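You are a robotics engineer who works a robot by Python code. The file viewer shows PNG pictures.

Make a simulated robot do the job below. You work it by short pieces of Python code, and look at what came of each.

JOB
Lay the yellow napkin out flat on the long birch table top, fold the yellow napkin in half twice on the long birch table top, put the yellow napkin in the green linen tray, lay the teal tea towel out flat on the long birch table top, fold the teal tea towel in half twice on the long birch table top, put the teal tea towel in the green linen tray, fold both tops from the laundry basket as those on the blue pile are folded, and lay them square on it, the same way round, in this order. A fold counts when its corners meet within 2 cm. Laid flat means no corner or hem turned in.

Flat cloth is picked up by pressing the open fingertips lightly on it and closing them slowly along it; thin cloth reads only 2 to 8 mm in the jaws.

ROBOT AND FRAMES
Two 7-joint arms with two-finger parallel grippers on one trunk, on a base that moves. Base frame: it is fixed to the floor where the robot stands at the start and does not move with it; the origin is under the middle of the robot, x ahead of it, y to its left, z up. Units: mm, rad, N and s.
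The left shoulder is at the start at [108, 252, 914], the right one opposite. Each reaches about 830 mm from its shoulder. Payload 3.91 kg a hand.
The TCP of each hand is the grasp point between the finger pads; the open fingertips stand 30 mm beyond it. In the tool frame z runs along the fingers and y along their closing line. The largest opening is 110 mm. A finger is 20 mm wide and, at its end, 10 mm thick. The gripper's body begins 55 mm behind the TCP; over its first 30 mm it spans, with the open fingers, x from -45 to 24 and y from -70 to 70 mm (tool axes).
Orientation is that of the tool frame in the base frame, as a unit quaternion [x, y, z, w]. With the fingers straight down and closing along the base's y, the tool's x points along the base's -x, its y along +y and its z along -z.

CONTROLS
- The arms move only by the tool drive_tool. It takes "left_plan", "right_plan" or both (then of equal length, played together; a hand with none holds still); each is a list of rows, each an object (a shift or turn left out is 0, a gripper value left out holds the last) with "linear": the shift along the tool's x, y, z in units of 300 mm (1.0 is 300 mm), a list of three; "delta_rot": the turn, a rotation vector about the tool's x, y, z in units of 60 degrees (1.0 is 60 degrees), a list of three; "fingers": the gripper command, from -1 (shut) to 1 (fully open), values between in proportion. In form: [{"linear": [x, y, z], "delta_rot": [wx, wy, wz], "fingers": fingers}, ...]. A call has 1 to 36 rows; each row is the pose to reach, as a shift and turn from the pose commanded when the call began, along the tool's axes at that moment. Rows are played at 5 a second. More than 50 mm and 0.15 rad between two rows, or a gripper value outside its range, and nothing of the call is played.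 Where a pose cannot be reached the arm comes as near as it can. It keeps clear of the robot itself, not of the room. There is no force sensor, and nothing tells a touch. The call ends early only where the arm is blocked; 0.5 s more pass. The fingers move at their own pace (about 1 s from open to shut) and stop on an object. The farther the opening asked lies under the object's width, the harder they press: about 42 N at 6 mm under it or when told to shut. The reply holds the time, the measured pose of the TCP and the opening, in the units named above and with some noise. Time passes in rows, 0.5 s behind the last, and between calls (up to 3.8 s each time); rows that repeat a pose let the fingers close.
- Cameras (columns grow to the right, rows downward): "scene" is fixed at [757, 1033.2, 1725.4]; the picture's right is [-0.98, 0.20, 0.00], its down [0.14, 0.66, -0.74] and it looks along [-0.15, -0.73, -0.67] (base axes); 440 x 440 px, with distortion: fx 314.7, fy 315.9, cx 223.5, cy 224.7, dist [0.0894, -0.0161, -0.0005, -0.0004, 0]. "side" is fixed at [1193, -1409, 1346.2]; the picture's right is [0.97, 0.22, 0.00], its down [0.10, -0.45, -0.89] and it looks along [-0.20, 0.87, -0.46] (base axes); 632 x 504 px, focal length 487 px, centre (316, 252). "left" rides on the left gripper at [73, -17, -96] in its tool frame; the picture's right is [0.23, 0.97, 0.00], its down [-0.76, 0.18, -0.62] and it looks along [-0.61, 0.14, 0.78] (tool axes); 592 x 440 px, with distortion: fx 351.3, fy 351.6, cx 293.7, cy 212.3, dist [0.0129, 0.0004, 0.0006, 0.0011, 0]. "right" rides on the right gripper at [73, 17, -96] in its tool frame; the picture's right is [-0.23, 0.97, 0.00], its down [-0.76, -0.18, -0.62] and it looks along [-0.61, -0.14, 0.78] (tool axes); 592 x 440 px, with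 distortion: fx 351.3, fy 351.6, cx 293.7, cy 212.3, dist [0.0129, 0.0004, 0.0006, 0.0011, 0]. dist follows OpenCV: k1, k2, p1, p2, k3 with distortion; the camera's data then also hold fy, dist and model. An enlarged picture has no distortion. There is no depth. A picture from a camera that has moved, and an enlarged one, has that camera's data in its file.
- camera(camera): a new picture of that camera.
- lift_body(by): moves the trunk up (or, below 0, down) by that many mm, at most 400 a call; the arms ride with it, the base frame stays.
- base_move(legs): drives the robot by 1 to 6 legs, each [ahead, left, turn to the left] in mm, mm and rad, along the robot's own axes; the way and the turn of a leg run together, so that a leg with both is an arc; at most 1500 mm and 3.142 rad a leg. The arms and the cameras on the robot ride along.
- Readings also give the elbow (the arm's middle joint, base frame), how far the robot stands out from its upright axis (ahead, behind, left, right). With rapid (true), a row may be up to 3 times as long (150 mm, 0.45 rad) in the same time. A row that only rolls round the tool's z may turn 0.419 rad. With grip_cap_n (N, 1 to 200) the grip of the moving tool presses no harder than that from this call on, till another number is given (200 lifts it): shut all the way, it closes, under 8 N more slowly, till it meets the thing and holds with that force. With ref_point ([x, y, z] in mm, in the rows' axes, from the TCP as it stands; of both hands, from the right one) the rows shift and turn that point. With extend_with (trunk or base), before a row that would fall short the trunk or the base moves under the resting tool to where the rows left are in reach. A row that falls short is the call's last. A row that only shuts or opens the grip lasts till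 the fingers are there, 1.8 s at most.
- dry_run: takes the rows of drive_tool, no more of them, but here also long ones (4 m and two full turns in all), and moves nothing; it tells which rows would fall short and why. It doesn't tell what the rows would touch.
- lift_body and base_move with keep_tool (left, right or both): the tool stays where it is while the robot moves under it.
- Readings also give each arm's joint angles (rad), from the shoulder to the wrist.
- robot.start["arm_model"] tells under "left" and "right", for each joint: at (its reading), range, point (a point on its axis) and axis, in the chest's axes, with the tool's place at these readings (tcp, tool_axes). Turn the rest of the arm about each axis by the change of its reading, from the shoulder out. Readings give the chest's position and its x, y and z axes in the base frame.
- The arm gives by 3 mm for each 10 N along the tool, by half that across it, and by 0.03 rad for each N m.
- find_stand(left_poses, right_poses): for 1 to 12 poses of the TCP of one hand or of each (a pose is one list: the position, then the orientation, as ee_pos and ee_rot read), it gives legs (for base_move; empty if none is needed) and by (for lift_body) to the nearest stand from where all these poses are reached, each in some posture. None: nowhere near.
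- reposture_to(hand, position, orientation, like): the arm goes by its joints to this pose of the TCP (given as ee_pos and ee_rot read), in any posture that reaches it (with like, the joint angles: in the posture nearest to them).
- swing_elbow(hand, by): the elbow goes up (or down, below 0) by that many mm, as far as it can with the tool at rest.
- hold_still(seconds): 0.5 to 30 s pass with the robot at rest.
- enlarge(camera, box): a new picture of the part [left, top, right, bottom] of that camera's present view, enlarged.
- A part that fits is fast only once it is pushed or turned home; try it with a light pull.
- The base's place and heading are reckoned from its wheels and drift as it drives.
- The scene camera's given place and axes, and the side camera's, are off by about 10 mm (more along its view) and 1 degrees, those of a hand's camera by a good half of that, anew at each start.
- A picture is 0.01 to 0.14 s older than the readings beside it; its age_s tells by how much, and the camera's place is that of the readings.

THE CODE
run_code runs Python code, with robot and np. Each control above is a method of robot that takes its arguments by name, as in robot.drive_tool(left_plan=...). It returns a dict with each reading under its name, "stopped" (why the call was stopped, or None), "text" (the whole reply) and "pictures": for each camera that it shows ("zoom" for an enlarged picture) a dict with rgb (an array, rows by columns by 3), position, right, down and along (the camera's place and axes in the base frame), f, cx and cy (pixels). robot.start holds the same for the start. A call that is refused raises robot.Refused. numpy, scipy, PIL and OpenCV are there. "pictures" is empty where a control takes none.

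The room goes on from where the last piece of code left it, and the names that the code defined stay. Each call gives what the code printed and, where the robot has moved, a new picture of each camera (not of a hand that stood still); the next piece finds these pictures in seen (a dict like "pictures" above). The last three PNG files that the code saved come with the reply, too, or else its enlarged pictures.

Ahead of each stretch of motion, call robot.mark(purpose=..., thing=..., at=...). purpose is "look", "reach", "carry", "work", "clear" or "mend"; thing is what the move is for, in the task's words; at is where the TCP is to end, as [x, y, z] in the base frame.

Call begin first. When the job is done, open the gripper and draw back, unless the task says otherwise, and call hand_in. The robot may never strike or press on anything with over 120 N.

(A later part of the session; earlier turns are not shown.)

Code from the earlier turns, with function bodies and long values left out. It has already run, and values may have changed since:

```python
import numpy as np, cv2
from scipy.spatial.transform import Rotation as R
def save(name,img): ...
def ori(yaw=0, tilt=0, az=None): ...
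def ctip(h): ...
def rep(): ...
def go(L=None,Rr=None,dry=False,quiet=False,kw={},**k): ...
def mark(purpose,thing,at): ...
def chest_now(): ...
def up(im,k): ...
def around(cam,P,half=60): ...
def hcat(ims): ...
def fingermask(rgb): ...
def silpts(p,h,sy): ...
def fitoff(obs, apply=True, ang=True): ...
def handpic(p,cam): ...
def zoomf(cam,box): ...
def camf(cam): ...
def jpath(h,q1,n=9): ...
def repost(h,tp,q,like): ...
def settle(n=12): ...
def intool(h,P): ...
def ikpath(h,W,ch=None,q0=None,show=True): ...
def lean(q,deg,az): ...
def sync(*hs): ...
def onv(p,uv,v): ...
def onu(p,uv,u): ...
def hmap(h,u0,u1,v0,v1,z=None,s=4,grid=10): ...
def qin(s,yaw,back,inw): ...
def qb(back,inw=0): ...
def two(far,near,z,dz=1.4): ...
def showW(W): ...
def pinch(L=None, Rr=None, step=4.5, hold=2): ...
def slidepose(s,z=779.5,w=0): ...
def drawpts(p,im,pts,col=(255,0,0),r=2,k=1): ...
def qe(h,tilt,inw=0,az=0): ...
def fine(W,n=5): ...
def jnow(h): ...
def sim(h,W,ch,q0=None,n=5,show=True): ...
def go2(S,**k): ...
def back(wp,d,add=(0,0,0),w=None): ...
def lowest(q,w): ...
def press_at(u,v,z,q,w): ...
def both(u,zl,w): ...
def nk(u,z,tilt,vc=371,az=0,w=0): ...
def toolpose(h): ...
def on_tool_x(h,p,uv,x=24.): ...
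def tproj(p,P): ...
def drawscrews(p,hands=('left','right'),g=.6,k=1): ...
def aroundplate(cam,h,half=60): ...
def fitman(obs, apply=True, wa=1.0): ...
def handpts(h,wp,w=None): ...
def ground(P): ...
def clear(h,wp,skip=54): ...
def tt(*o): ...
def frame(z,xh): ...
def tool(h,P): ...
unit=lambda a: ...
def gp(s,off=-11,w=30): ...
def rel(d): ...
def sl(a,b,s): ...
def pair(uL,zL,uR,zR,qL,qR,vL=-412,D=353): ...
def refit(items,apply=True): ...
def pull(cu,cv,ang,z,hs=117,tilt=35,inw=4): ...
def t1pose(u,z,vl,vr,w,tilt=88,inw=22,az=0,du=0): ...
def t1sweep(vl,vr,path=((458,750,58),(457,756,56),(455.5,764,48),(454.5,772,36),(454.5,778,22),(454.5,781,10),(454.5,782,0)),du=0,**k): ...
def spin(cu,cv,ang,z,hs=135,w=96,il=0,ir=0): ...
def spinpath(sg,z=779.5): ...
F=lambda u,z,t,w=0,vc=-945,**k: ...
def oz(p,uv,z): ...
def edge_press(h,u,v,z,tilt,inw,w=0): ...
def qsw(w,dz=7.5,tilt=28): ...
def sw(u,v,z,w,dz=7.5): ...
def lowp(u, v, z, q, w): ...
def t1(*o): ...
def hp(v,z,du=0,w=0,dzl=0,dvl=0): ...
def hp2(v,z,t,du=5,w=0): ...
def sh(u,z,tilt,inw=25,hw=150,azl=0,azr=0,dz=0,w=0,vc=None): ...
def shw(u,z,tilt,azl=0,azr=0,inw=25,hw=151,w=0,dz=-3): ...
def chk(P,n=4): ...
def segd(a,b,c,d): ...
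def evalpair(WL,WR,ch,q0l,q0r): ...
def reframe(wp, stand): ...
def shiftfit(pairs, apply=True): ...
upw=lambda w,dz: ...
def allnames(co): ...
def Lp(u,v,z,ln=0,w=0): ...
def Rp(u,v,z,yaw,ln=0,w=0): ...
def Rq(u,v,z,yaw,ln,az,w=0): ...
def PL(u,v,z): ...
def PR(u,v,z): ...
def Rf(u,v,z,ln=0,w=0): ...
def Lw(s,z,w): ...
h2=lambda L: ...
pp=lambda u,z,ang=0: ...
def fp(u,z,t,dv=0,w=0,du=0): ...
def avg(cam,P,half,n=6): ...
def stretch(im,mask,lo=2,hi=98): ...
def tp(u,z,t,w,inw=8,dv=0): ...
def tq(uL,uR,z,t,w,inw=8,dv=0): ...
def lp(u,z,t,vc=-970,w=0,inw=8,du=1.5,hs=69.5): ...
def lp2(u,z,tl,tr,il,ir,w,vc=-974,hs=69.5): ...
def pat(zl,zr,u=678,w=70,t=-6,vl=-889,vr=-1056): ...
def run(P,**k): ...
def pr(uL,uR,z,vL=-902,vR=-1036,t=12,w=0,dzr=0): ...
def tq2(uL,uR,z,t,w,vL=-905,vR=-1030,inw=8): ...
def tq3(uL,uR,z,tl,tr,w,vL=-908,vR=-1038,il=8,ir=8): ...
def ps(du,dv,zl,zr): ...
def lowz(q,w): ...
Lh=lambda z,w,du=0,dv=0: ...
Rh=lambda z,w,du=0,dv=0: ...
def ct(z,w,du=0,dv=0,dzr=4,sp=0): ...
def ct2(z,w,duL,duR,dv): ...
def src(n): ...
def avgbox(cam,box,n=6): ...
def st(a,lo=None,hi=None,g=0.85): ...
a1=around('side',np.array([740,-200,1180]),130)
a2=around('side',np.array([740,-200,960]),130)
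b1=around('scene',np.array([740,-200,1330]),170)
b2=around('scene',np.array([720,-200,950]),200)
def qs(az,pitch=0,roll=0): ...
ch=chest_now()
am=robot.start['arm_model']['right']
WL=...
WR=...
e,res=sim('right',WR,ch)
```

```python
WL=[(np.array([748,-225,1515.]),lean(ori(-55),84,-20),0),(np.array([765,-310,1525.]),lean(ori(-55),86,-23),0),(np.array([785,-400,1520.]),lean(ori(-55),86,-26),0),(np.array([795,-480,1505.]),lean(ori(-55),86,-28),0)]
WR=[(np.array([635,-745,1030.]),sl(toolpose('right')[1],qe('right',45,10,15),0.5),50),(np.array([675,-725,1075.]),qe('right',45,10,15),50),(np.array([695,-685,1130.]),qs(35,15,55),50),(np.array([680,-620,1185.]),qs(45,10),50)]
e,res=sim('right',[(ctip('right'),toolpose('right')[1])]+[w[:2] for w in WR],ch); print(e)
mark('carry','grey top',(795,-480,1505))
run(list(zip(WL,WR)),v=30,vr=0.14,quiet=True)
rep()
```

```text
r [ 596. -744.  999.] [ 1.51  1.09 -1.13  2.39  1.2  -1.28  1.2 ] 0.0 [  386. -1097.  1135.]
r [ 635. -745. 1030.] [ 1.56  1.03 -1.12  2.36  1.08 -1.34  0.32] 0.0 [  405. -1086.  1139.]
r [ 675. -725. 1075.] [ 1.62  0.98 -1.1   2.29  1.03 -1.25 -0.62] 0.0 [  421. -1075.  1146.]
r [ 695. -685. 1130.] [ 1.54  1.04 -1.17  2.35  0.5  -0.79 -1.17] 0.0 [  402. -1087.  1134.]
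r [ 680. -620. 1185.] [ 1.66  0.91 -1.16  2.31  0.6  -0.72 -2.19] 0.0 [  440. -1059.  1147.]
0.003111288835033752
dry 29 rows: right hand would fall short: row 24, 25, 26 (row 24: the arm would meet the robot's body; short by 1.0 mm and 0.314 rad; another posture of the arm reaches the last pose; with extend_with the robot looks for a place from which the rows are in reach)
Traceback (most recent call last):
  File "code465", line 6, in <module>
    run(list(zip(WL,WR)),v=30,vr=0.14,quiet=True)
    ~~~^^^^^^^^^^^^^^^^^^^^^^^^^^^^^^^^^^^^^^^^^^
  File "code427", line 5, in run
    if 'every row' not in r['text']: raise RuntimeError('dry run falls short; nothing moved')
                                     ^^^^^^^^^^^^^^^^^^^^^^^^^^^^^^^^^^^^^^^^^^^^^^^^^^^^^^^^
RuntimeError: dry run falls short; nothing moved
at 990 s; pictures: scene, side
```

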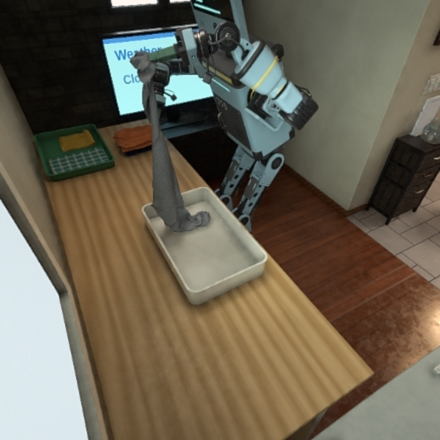

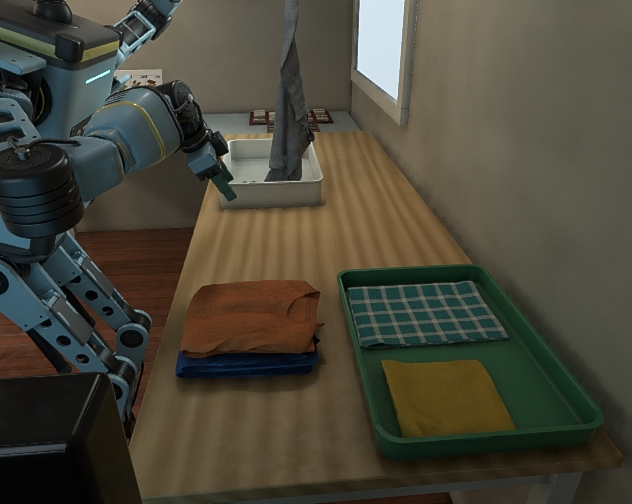

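```python
for az,pt,P3,P4 in [(45,10,(720,-700,1130),(700,-640,1185)),(55,5,(730,-720,1130),(715,-650,1185)),(45,20,(720,-700,1130),(700,-640,1200))]:
    WR=[(np.array([640,-745,1030.]),sl(toolpose('right')[1],qe('right',45,10,15),0.5),50),(np.array([690,-735,1075.]),qe('right',45,10,15),50),(np.array(P3,float),qs(az-10,pt+5,50),50),(np.array(P4,float),qs(az,pt),50)]
    r=go(L=WL,Rr=WR,dry=True,v=30,vr=0.14)
```

```text
dry 29 rows: right hand would fall short: row 24, 25, 26 (row 24: the arm would meet the robot's body; short by 0.0 mm and 0.244 rad; another posture of the arm reaches the last pose; with extend_with the robot looks for a place from which the rows are in reach)
dry 30 rows: every row is in reach
dry 29 rows: right hand would fall short: row 24, 25, 26 (row 24: the arm would meet the robot's body; short by 0.0 mm and 0.262 rad; another posture of the arm reaches the last pose; with extend_with the robot looks for a place from which the rows are in reach)
at 990 s; pictures: scene, side
```

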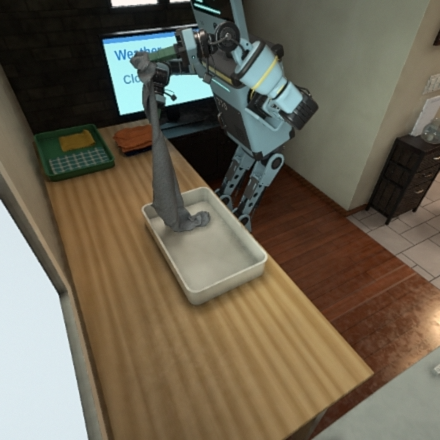

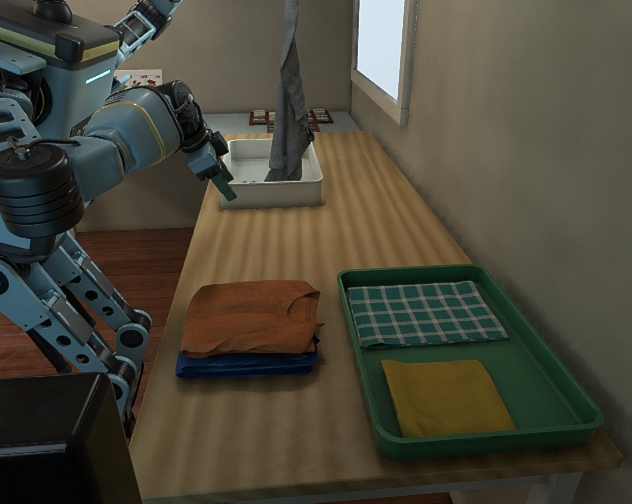

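```python
az,pt,P3,P4=(55,5,(730,-720,1130),(715,-650,1185))
WR=[(np.array([640,-745,1030.]),sl(toolpose('right')[1],qe('right',45,10,15),0.5),50),(np.array([690,-735,1075.]),qe('right',45,10,15),50),(np.array(P3,float),qs(az-10,pt+5,50),50),(np.array(P4,float),qs(az,pt),50)]
mark('carry','grey top',(795,-480,1505))
run(list(zip(WL,WR)),v=30,vr=0.14,quiet=True)
rep()
```

```text
dry 30 rows: every row is in reach
l tip [ 795.3 -480.6 1505.2] err [ 0.3 -0.7  0.3] 0.006 w 3.0 j [ 2.54  0.58 -1.45  1.5   1.19 -0.79  0.32] el [ 451. -155. 1371.]
r tip [ 715.7 -651.4 1184.1] err [ 0.7 -1.4 -0.9] 0.002 w 50.2 j [ 2.03  1.03 -1.68  2.09  0.47 -0.11 -1.99] el [  414. -1086.  1216.]
at 998 s; pictures: scene, right, left, side
```

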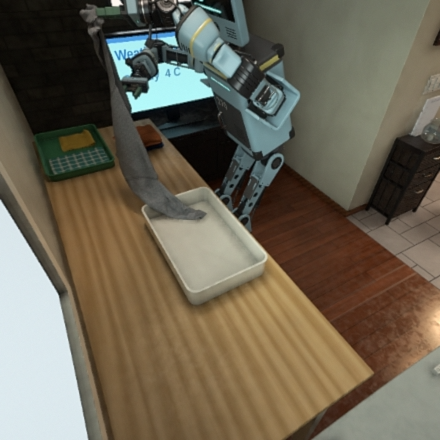

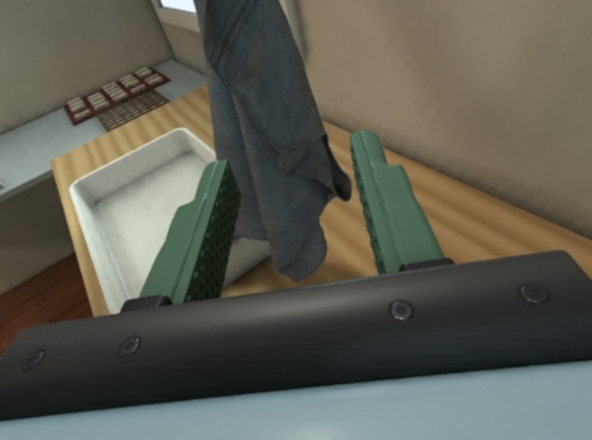

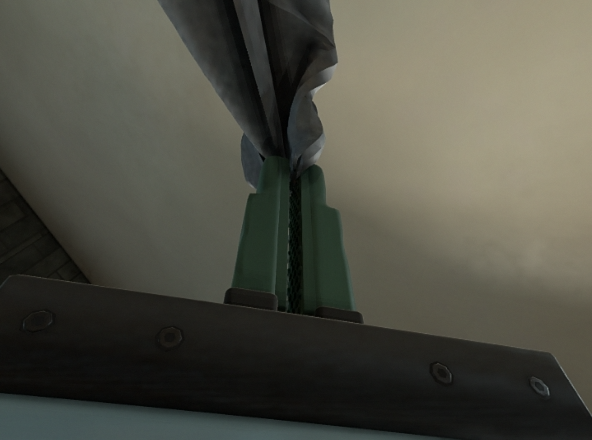

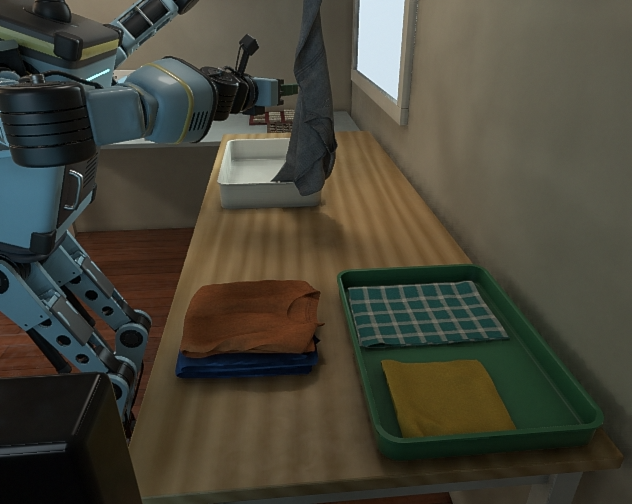

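```python
a1=around('side',np.array([790,-470,1150]),140); 
pr1=camf('right'); rz=zoomf('right',[150,0,400,186])
b1=around('scene',np.array([790,-470,1200]),200)
save('a.png',up(st(a1['rgb'],10,120),2)); save('b.png',up(st(rz['rgb'],10,110),2)); save('c.png',up(st(b1['rgb'],10,170),2))
```

```text
at 1003 s; pictures: a.png, b.png, c.png
```

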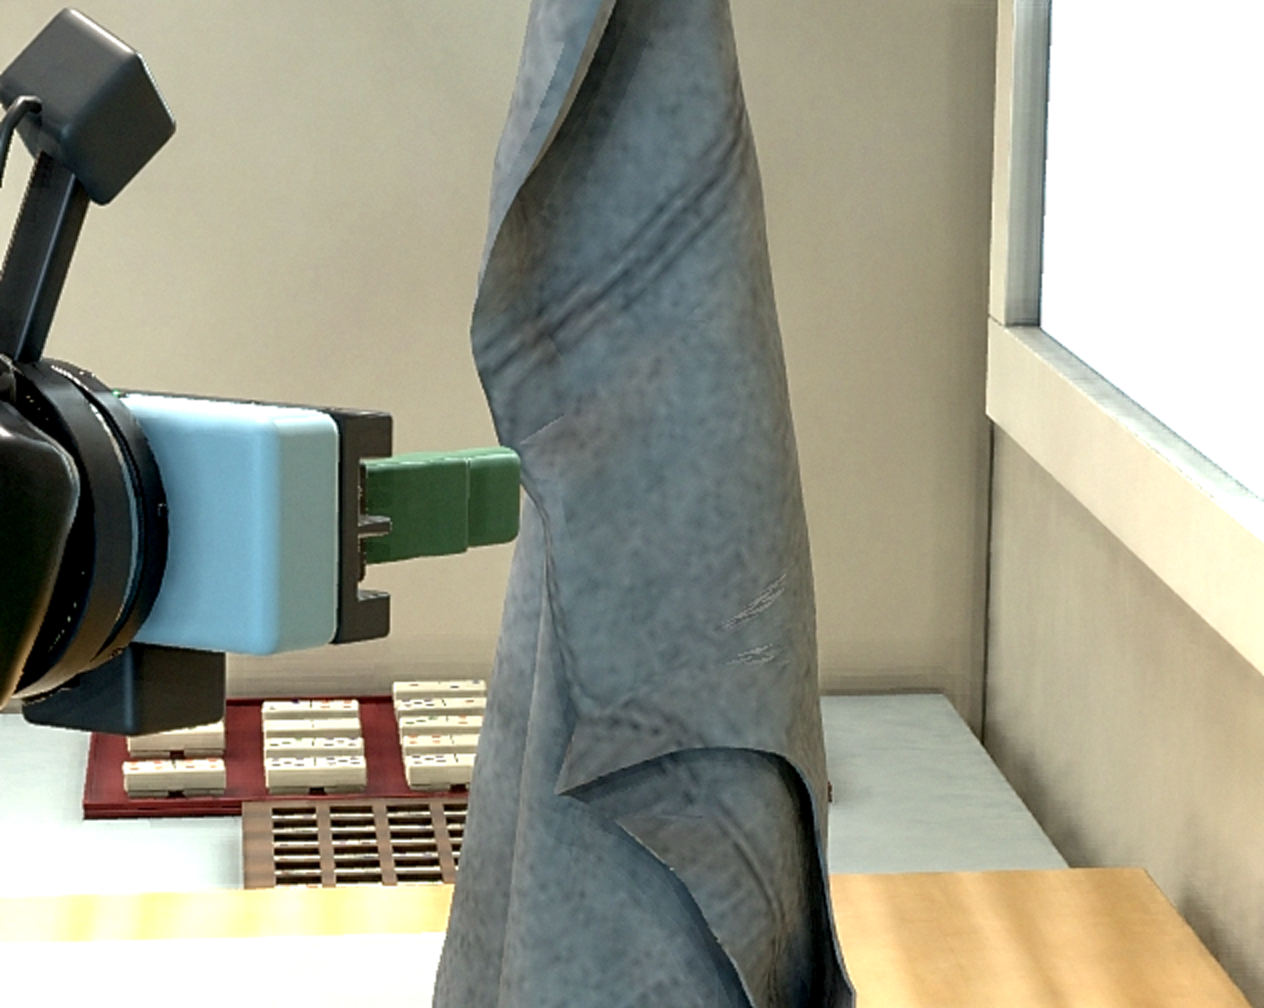

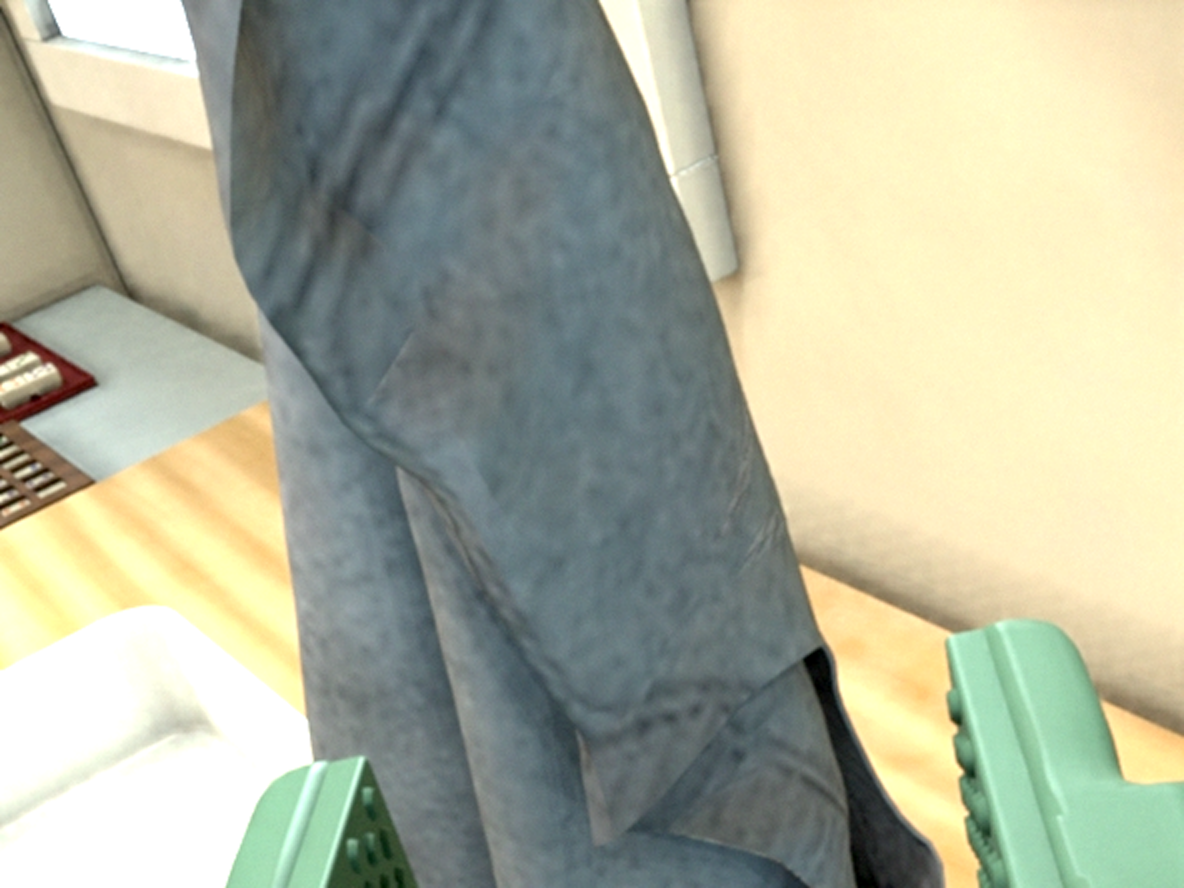

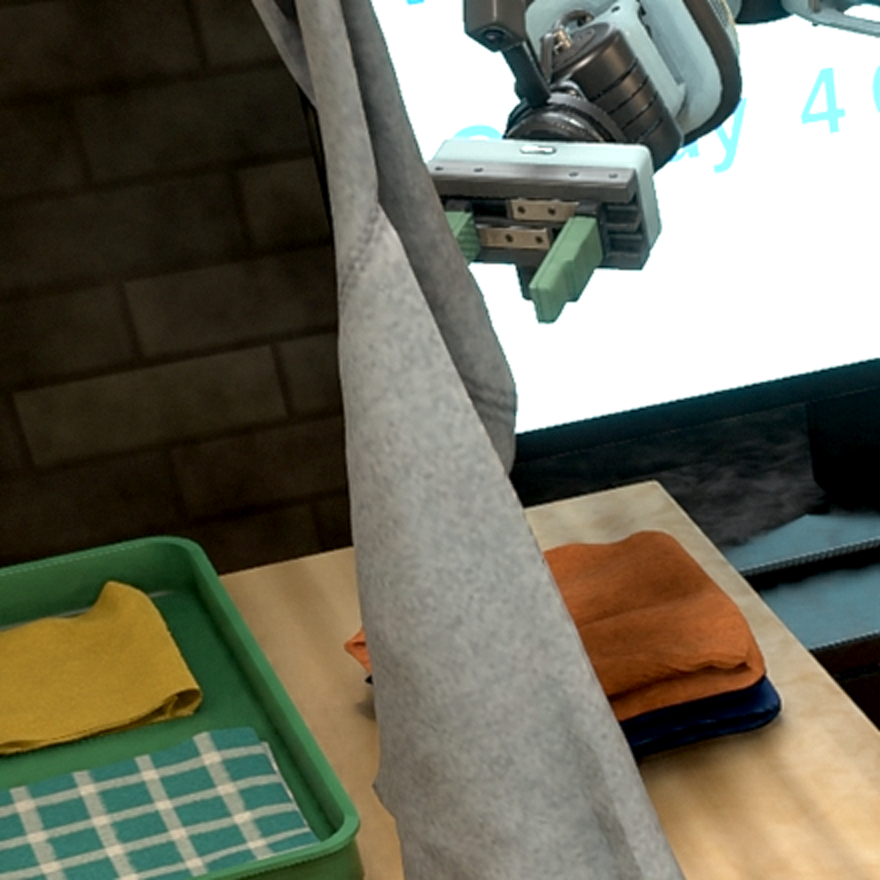

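```python
print('sh',tt((a1,478,362),(rz,255,290)), tt((a1,478,362),(b1,515,412)), tt((rz,255,290),(b1,515,412)))
print('crease in',tt((a1,563,417),(rz,415,330)))
print('crease out',tt((a1,520,443),(rz,372,400)))
print('seam in',tt((a1,545,335),(rz,325,215)),tt((a1,563,358),(rz,383,245)))
print('collar',tt((a1,557,794),(rz,603,843)))
print('marks',tt((a1,755,600),(rz,740,490)),tt((a1,757,657),(rz,765,540)))
print('collar band',tt((a1,580,715),(rz,590,722)))
```

```text
sh (array([ 746.5, -502.4, 1192.6]), array([0.2, 0.2])) (array([ 746.9, -498.1, 1191.7]), array([0.4, 0.4])) (array([ 747.6, -498.3, 1191.6]), array([0.3, 0.3]))
crease in (array([ 768.4, -505.2, 1178.2]), array([0.3, 0.3]))
crease out (array([ 756.6, -507.1, 1172.1]), array([0.3, 0.3]))
seam in (array([ 764.3, -495.9, 1197.2]), array([0.9, 0.9])) (array([ 768.3, -504.8, 1192.4]), array([1.1, 1.1]))
collar (array([ 764.2, -521.8, 1082.4]), array([0.2, 0.2]))
marks (array([ 818.4, -512.1, 1129.6]), array([2.1, 2.1])) (array([ 820.2, -512.3, 1116.1]), array([0.2, 0.2]))
collar band (array([ 771.8, -515. , 1102.6]), array([0.5, 0.5]))
at 1003 s; pictures: none, as the robot has not moved
```

```python
gA=(np.array([770,-502,1184.]),qs(15,0),38)
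pre=back(gA,55)
P=[(None,(np.array([700,-580,1186.]),qs(35,2),44)),(None,pre)]
r=go(Rr=[p[1] for p in P]+[gA],dry=True)
mark('reach','grey top',gA[0])
run(P,v=35,quiet=True)
rep()
a1=around('side',np.array([750,-500,1185]),90); rz=camf('right'); b1=around('scene',np.array([750,-500,1185]),130)
save('a.png',up(st(a1['rgb'],10,120),1)); save('b.png',up(st(rz['rgb'],10,130),2)); save('c.png',up(st(b1['rgb'],10,170),2))
```

```text
dry 8 rows: every row is in reach
dry 7 rows: every row is in reach
l tip [ 795.3 -481.  1505.2] err [ 0.3 -1.1  0.3] 0.006 w 3.0 j [ 2.56  0.58 -1.47  1.5   1.21 -0.78  0.32] el [ 450. -155. 1373.]
r tip [ 718.3 -518.7 1182.8] err [ 1.4 -2.4 -1.2] 0.004 w 38.3 j [ 1.73  0.28 -1.43  2.08 -0.12 -1.52 -1.74] el [ 539. -877. 1136.]
at 1005 s; pictures: scene, right, side, a.png, b.png, c.png
```

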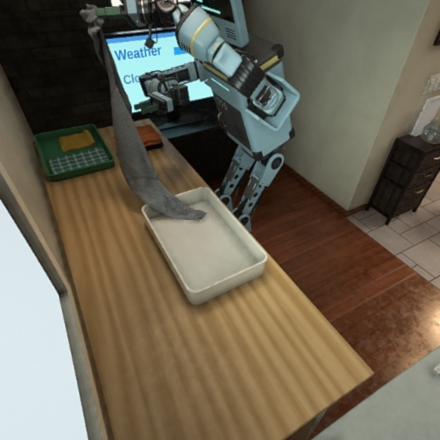

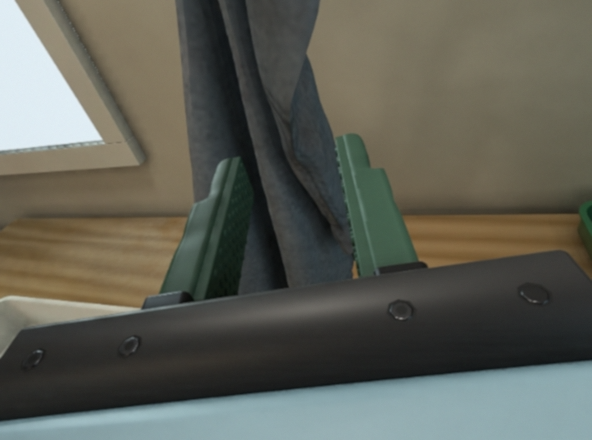

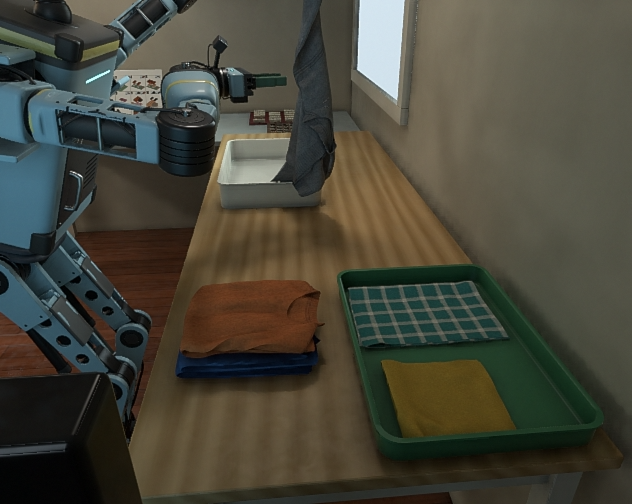

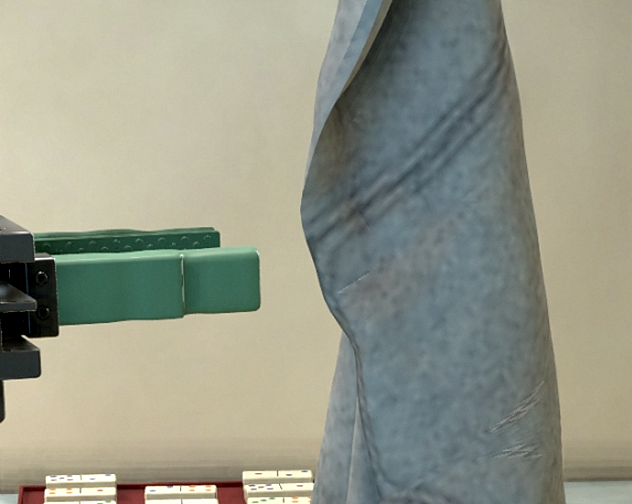

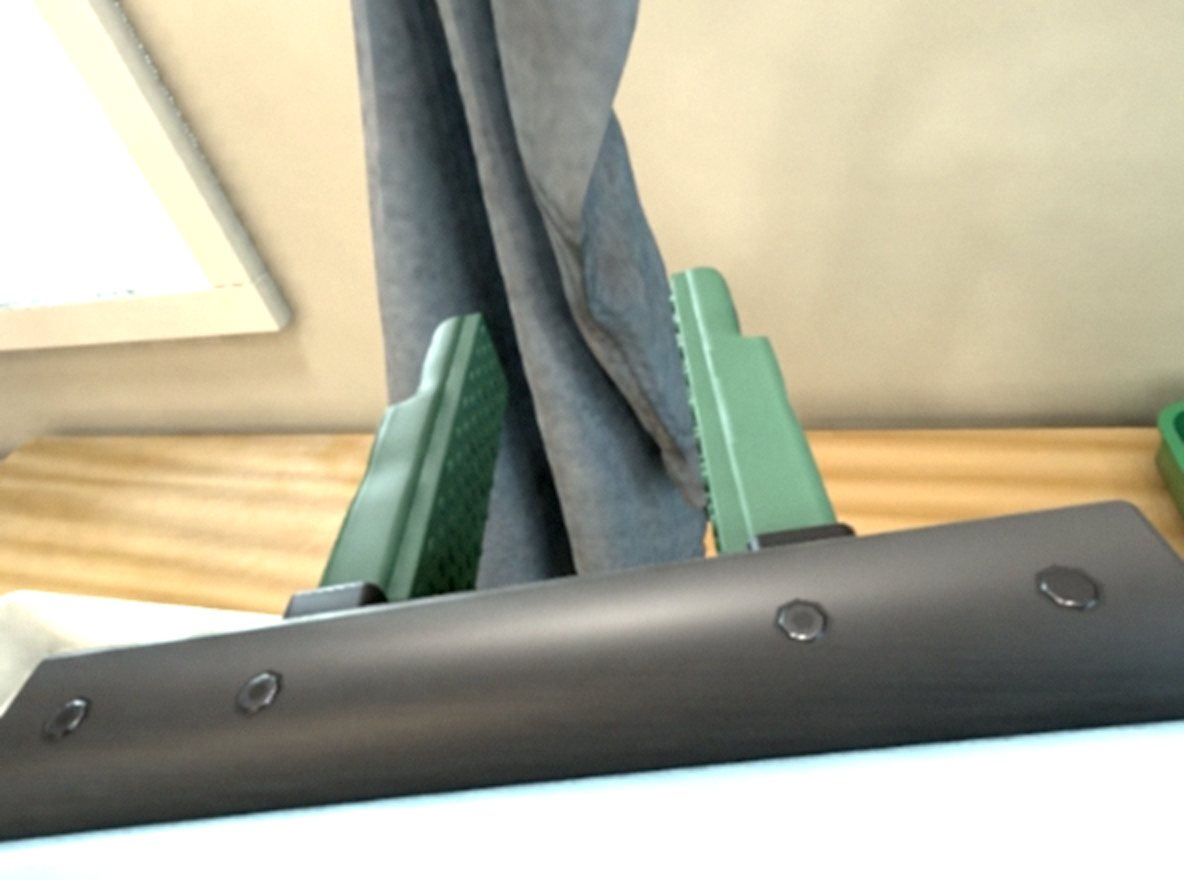

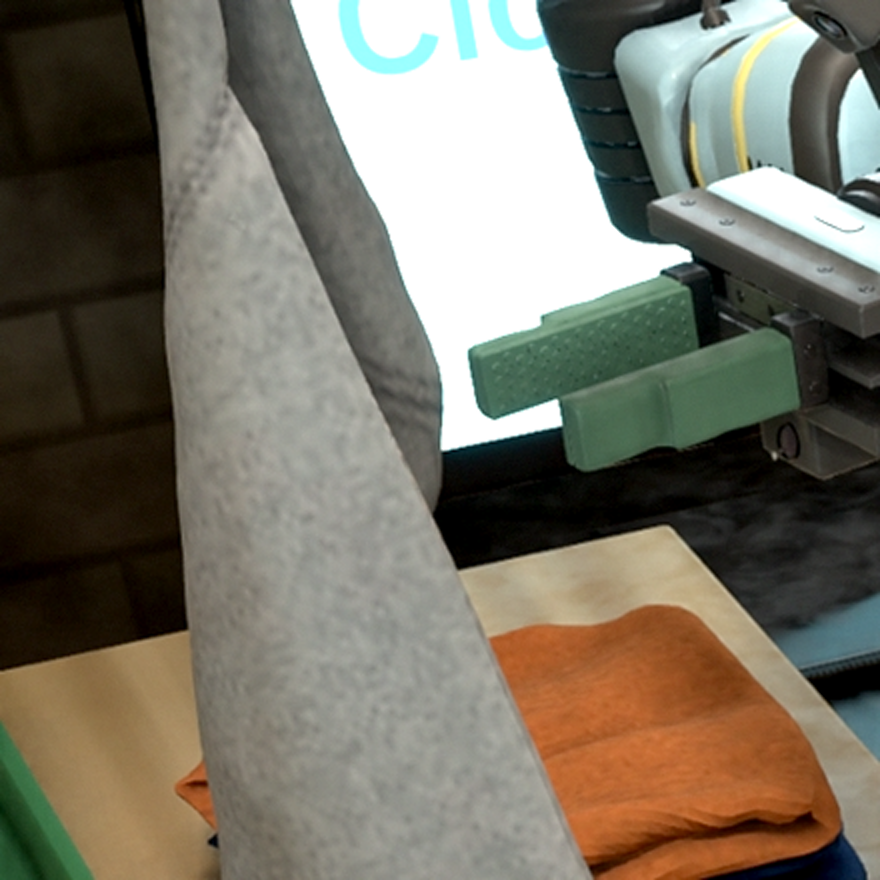

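```python
zc=aroundplate('scene','right',45)
save('c.png',drawscrews(zc,k=2))
print(tt((a1,608,456),(rz,582,240)), tt((a1,680,660),(rz,590,318)), tt((b1,442,425),(rz,582,240)))
for u in (765,775,785): print(u,onu(rz,(520/2,280/2),u),onu(rz,(490/2,200/2),u))
```

```text
(array([ 745.1, -513.3, 1194.8]), array([0.3, 0.3])) (array([ 759.2, -504.2, 1161.6]), array([3., 3.])) (array([ 748.7, -509.1, 1188.6]), array([4.3, 4.3]))
765 [ 765.  -484.5 1175.3] [ 765.  -483.4 1199. ]
775 [ 775.  -479.4 1170.1] [ 775.  -478.1 1195.3]
785 [ 785.  -474.2 1165. ] [ 785.  -472.9 1191.6]
at 1005 s; pictures: c.png
```

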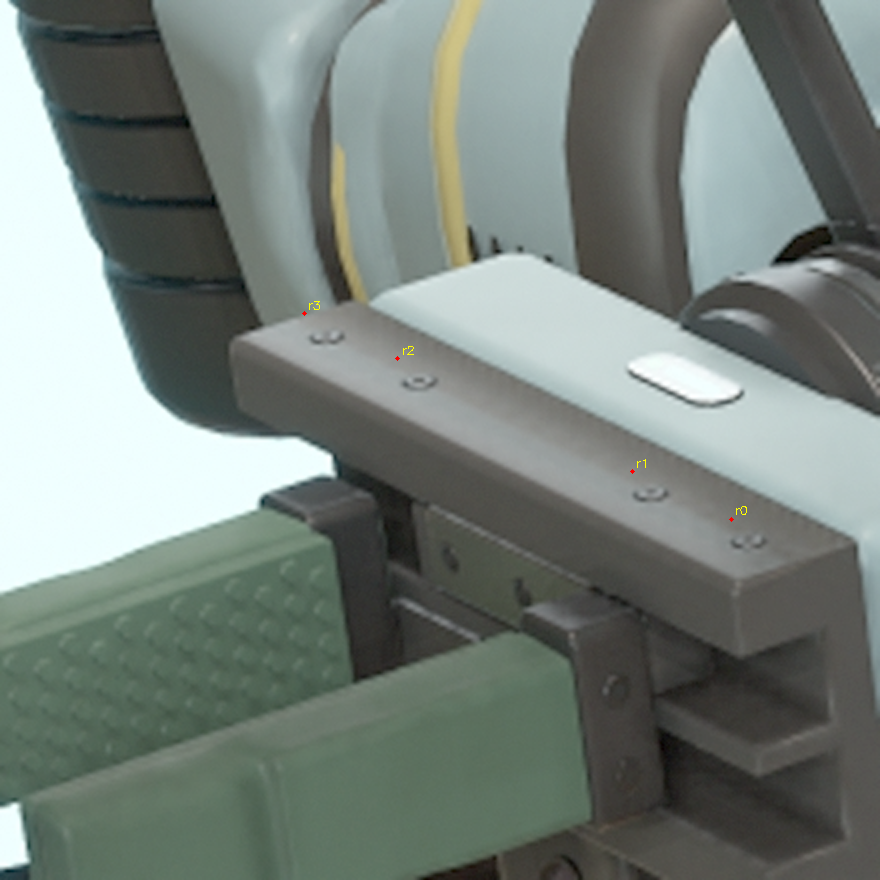

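```python
gA=(np.array([771,-505,1186.]),qs(13,0),30)
run([(None,gA)],v=22,quiet=True)
p0=camf('right')
pinch(Rr=gA,step=8)
rep()
a1=around('side',np.array([750,-500,1185]),90); rz=camf('right'); b1=around('scene',np.array([750,-500,1185]),130)
save('a.png',hcat([st(a1['rgb'],10,120),st(b1['rgb'],10,170)])); save('b.png',hcat([st(p0['rgb'],10,130),st(rz['rgb'],10,130)]))
```

```text
dry 4 rows: every row is in reach
l tip [ 795.3 -480.7 1505.2] err [ 0.2 -0.8  0.3] 0.006 w 3.0 j [ 2.56  0.58 -1.47  1.5   1.21 -0.78  0.32] el [ 450. -155. 1373.]
r tip [ 771.7 -505.5 1184.3] err [ 0.7 -0.6 -1.6] 0.006 w 2.4 j [ 1.74  0.23 -1.41  1.88 -0.1  -1.4  -1.73] el [ 540. -863. 1140.]
at 1009 s; pictures: scene, right, side, a.png, b.png
```

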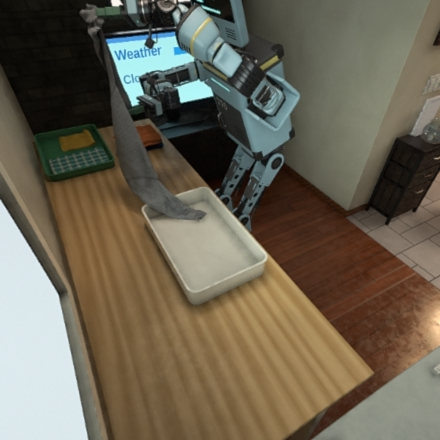

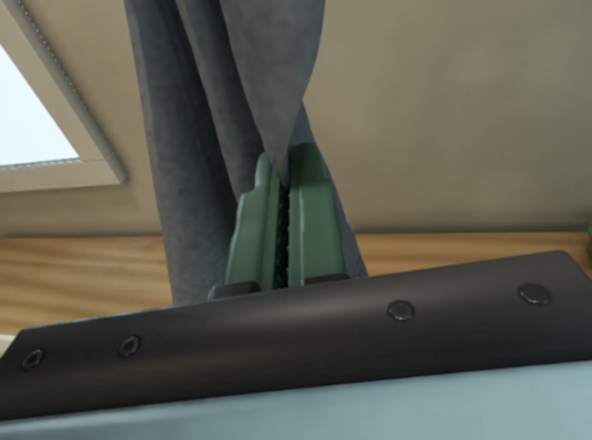

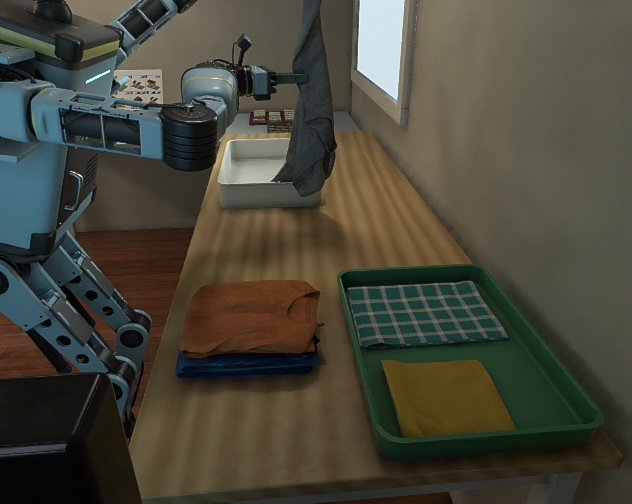

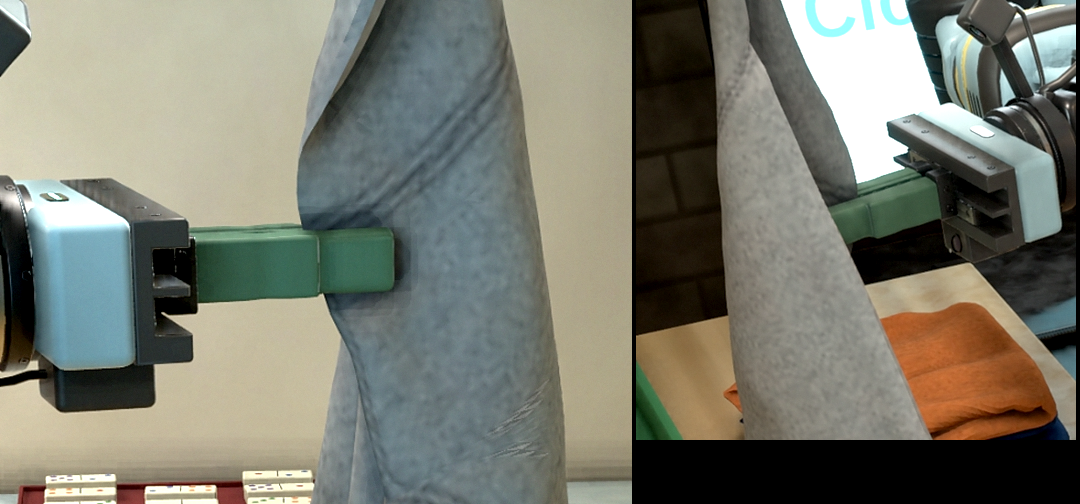

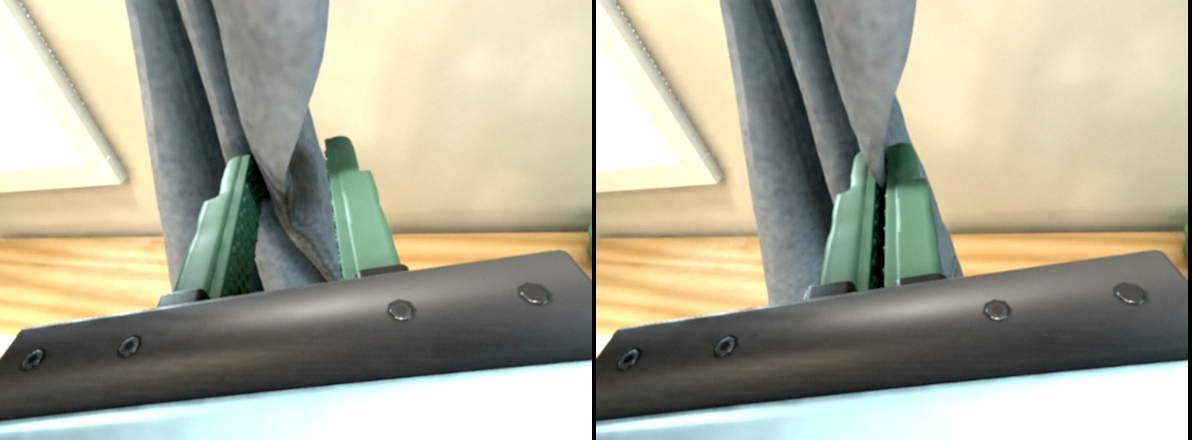

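```python
qL=toolpose('left')[1]
P=[((np.array([880,-480,1460.]),lean(ori(-55),80,-22),0),(np.array([755,-525,1240.]),qs(13,5),0)),
   ((np.array([945,-490,1340.]),lean(ori(-55),68,-18),0),(np.array([745,-555,1310.]),qs(12,12,12),0)),
   ((np.array([950,-490,1310.]),lean(ori(-55),64,-18),36),(np.array([745,-565,1330.]),qs(12,15,20),0))]
print(np.round(qs(12,15,20).apply([1,0,0]),2), np.round(qe('right',56,-5).apply([1,0,0]),2))
mark('work','grey top',(745,-565,1330))
run(P,v=30,vw=9,quiet=True)
rep()
```

```text
[ 0.31 -0.28  0.91] [-0.07 -1.    0.05]
dry 13 rows: every row is in reach
l tip [ 950.  -492.7 1309.4] err [-0.  -2.8 -0.7] 0.003 w 35.9 j [ 2.33  0.24 -1.64  0.94  1.36 -0.81 -0.09] el [ 522. -258. 1320.]
r tip [ 745.1 -568.  1329.9] err [ 0.1 -3.1 -0.1] 0.007 w 2.4 j [ 1.95  0.24 -0.97  1.88  0.48 -1.66 -1.78] el [ 547. -870. 1219.]
at 1013 s; pictures: scene, right, left, side
```

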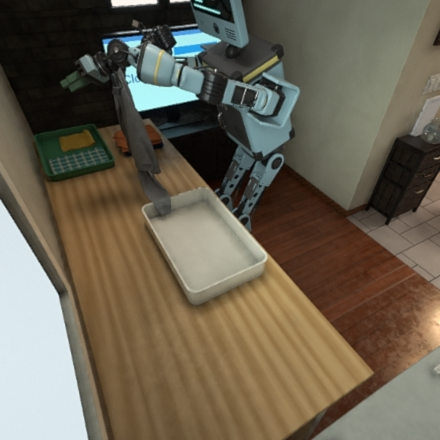

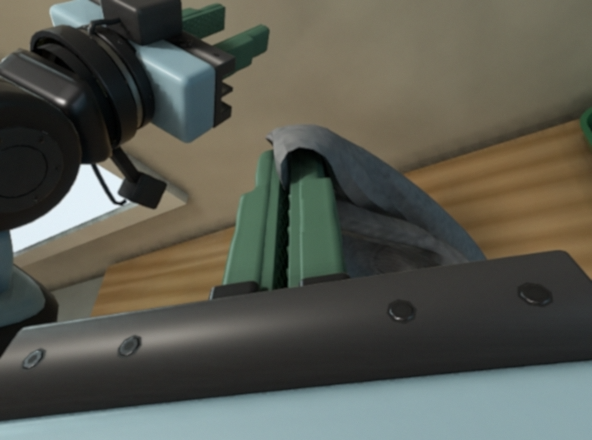

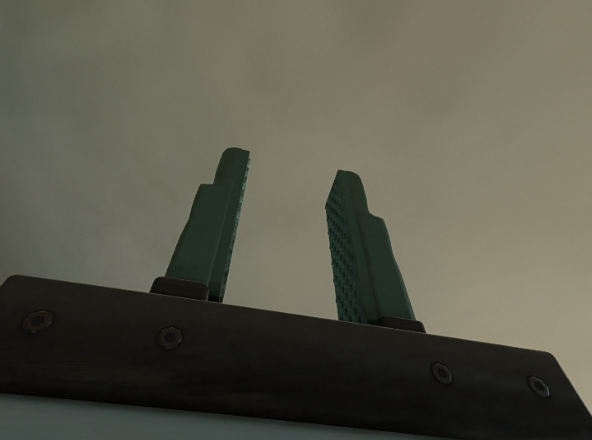

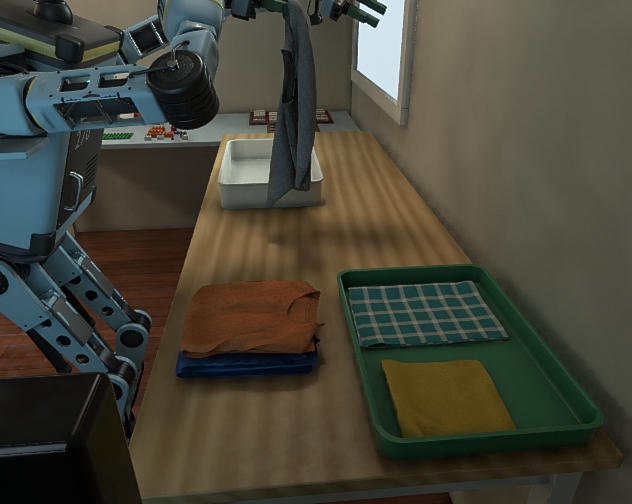

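```python
a1=around('side',np.array([745,-560,1090]),250); b1=around('scene',np.array([745,-500,1060]),250)
save('a.png',up(st(a1['rgb'],10,120),2)); save('c.png',up(st(b1['rgb'],10,170),2))
```

```text
at 1017 s; pictures: a.png, c.png
```

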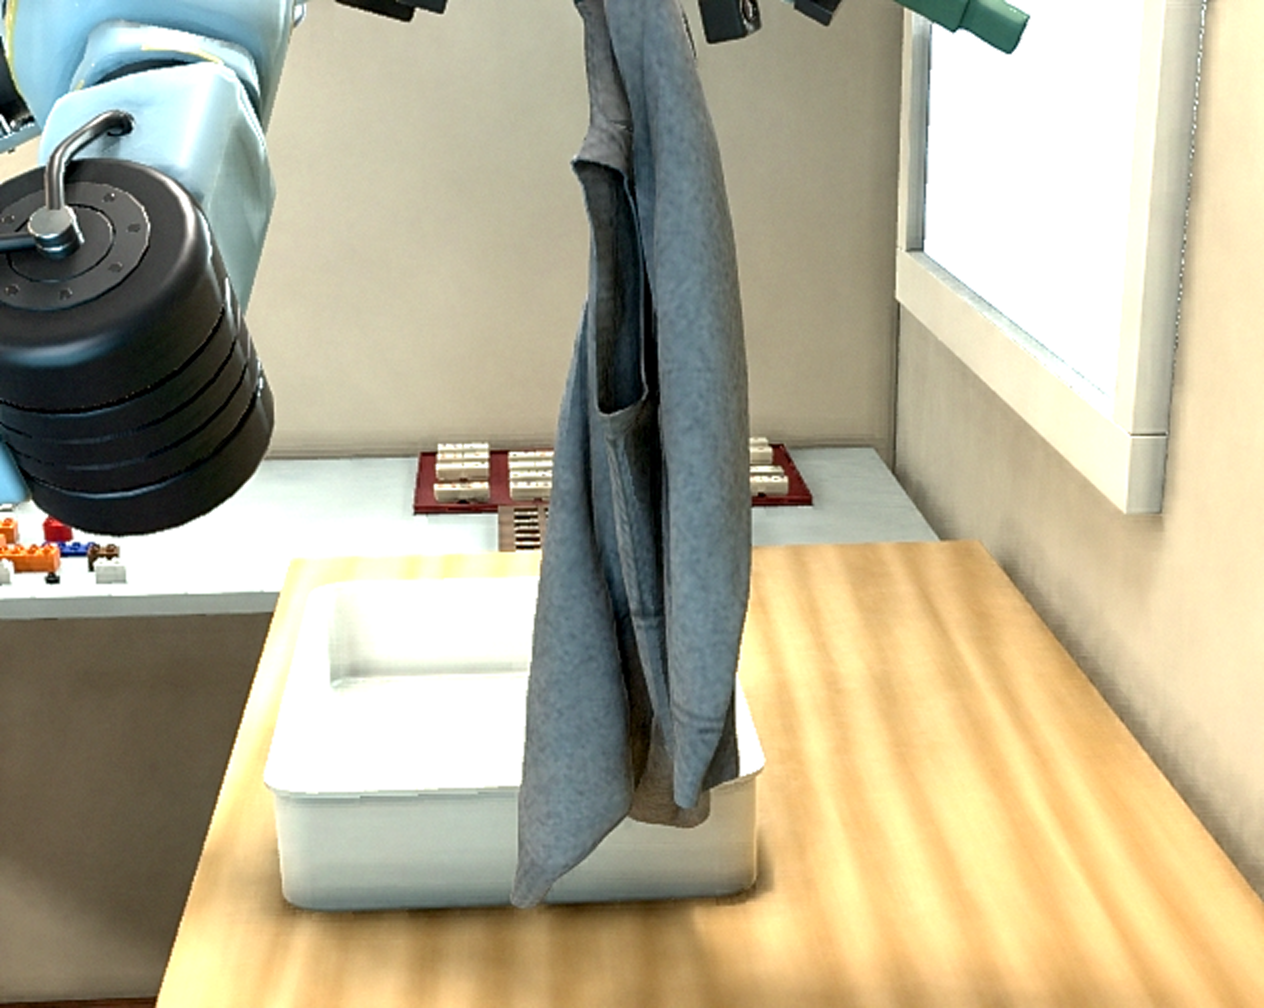

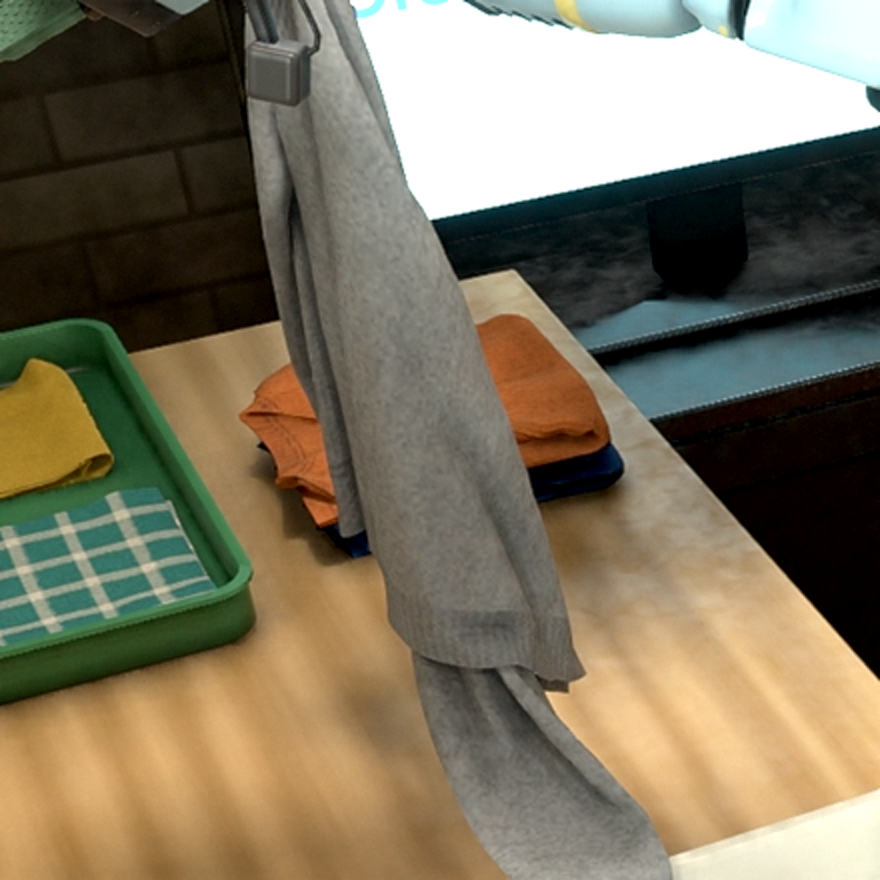

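```python
q0=toolpose('right')[1]; qH=qe('right',62,-5,-10)
WR=[(np.array([765,-600,1350.]),sl(q0,qH,0.35),0),(np.array([790,-630,1370.]),sl(q0,qH,0.7),0),(np.array([810,-650,1385.]),qH,0)]
WL=[(np.array([880,-400,1270.]),lean(ori(-50),68,-18),40),(np.array([760,-390,1190.]),lean(ori(-40),76,-25),44),(np.array([690,-490,1105.]),R.from_euler('z',-40,degrees=True)*lean(ori(0),85,0),44)]
e,res=sim('right',[(ctip('right'),q0)]+[w[:2] for w in WR],ch); print(e)
e,res=sim('left',[(ctip('left'),toolpose('left')[1])]+[w[:2] for w in WL],ch); print(e)
r=go(L=WL,Rr=WR,dry=True,v=32,vr=0.1)
```

```text
r [ 745. -565. 1330.] [ 1.94  0.24 -0.97  1.88  0.48 -1.66 -1.77] 0.0 [ 547. -867. 1218.]
r [ 765. -600. 1350.] [ 1.98  0.2  -0.95  1.78  0.4  -1.79 -1.38] 0.0 [ 548. -854. 1230.]
r [ 790. -630. 1370.] [ 2.04  0.13 -0.91  1.56  0.37 -1.88 -1.01] 0.0 [ 546. -833. 1253.]
r [ 810. -650. 1385.] [ 2.13  0.06 -0.87  1.31  0.39 -1.92 -0.71] 0.0 [ 541. -811. 1281.]
0.0012134423198660914
l [ 950. -490. 1310.] [ 2.33  0.25 -1.65  0.95  1.36 -0.8  -0.09] 0.0 [ 520. -257. 1323.]
l [ 880. -400. 1270.] [ 2.32  0.69 -1.67  1.56  1.08 -0.77  0.31] 0.0 [ 471. -122. 1298.]
l [ 760. -390. 1190.] [ 2.21  1.04 -1.74  2.16  0.52 -0.7   1.04] 0.0 [ 403.  -38. 1244.]
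l [ 690. -490. 1105.] [ 1.95  0.93 -1.86  2.3  -0.29 -0.69  1.79] 0.0 [ 437.  -60. 1193.]
0.006114361819707123
dry 16 rows: every row is in reach
at 1018 s; pictures: scene, side
```

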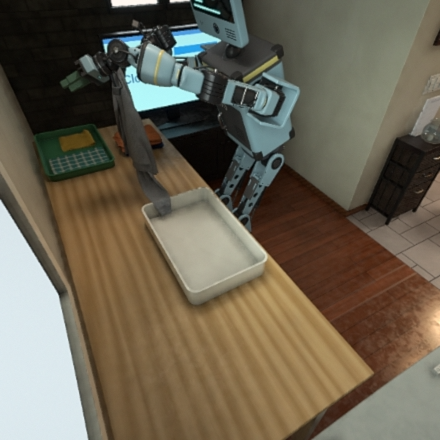

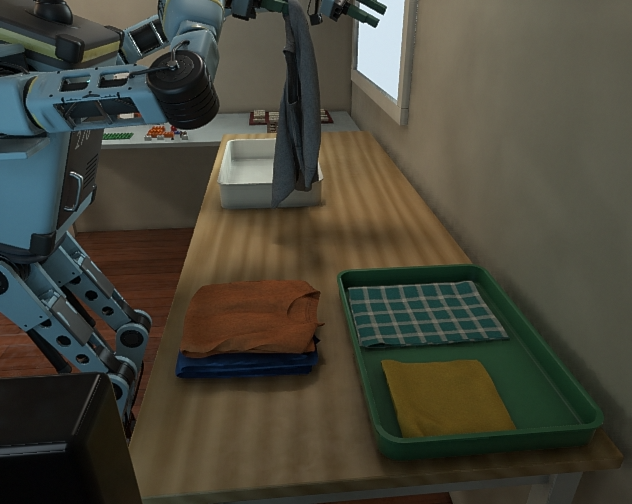

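```python
mark('reach','grey top',(690,-490,1105))
run(list(zip(WL,WR)),v=32,vr=0.1,quiet=True)
rep()
```

```text
dry 16 rows: every row is in reach
l tip [ 689.1 -492.5 1104.2] err [-0.8 -2.4 -0.8] 0.005 w 44.0 j [ 1.55  0.94 -1.41  2.3  -0.05 -0.64  1.39] el [ 422.  -61. 1122.]
r tip [ 810.7 -650.6 1384.1] err [ 0.7 -0.7 -0.8] 0.004 w 2.4 j [ 2.03 -0.04 -0.67  1.3   0.14 -1.95 -0.87] el [ 543. -781. 1253.]
at 1022 s; pictures: scene, right, left, side
```

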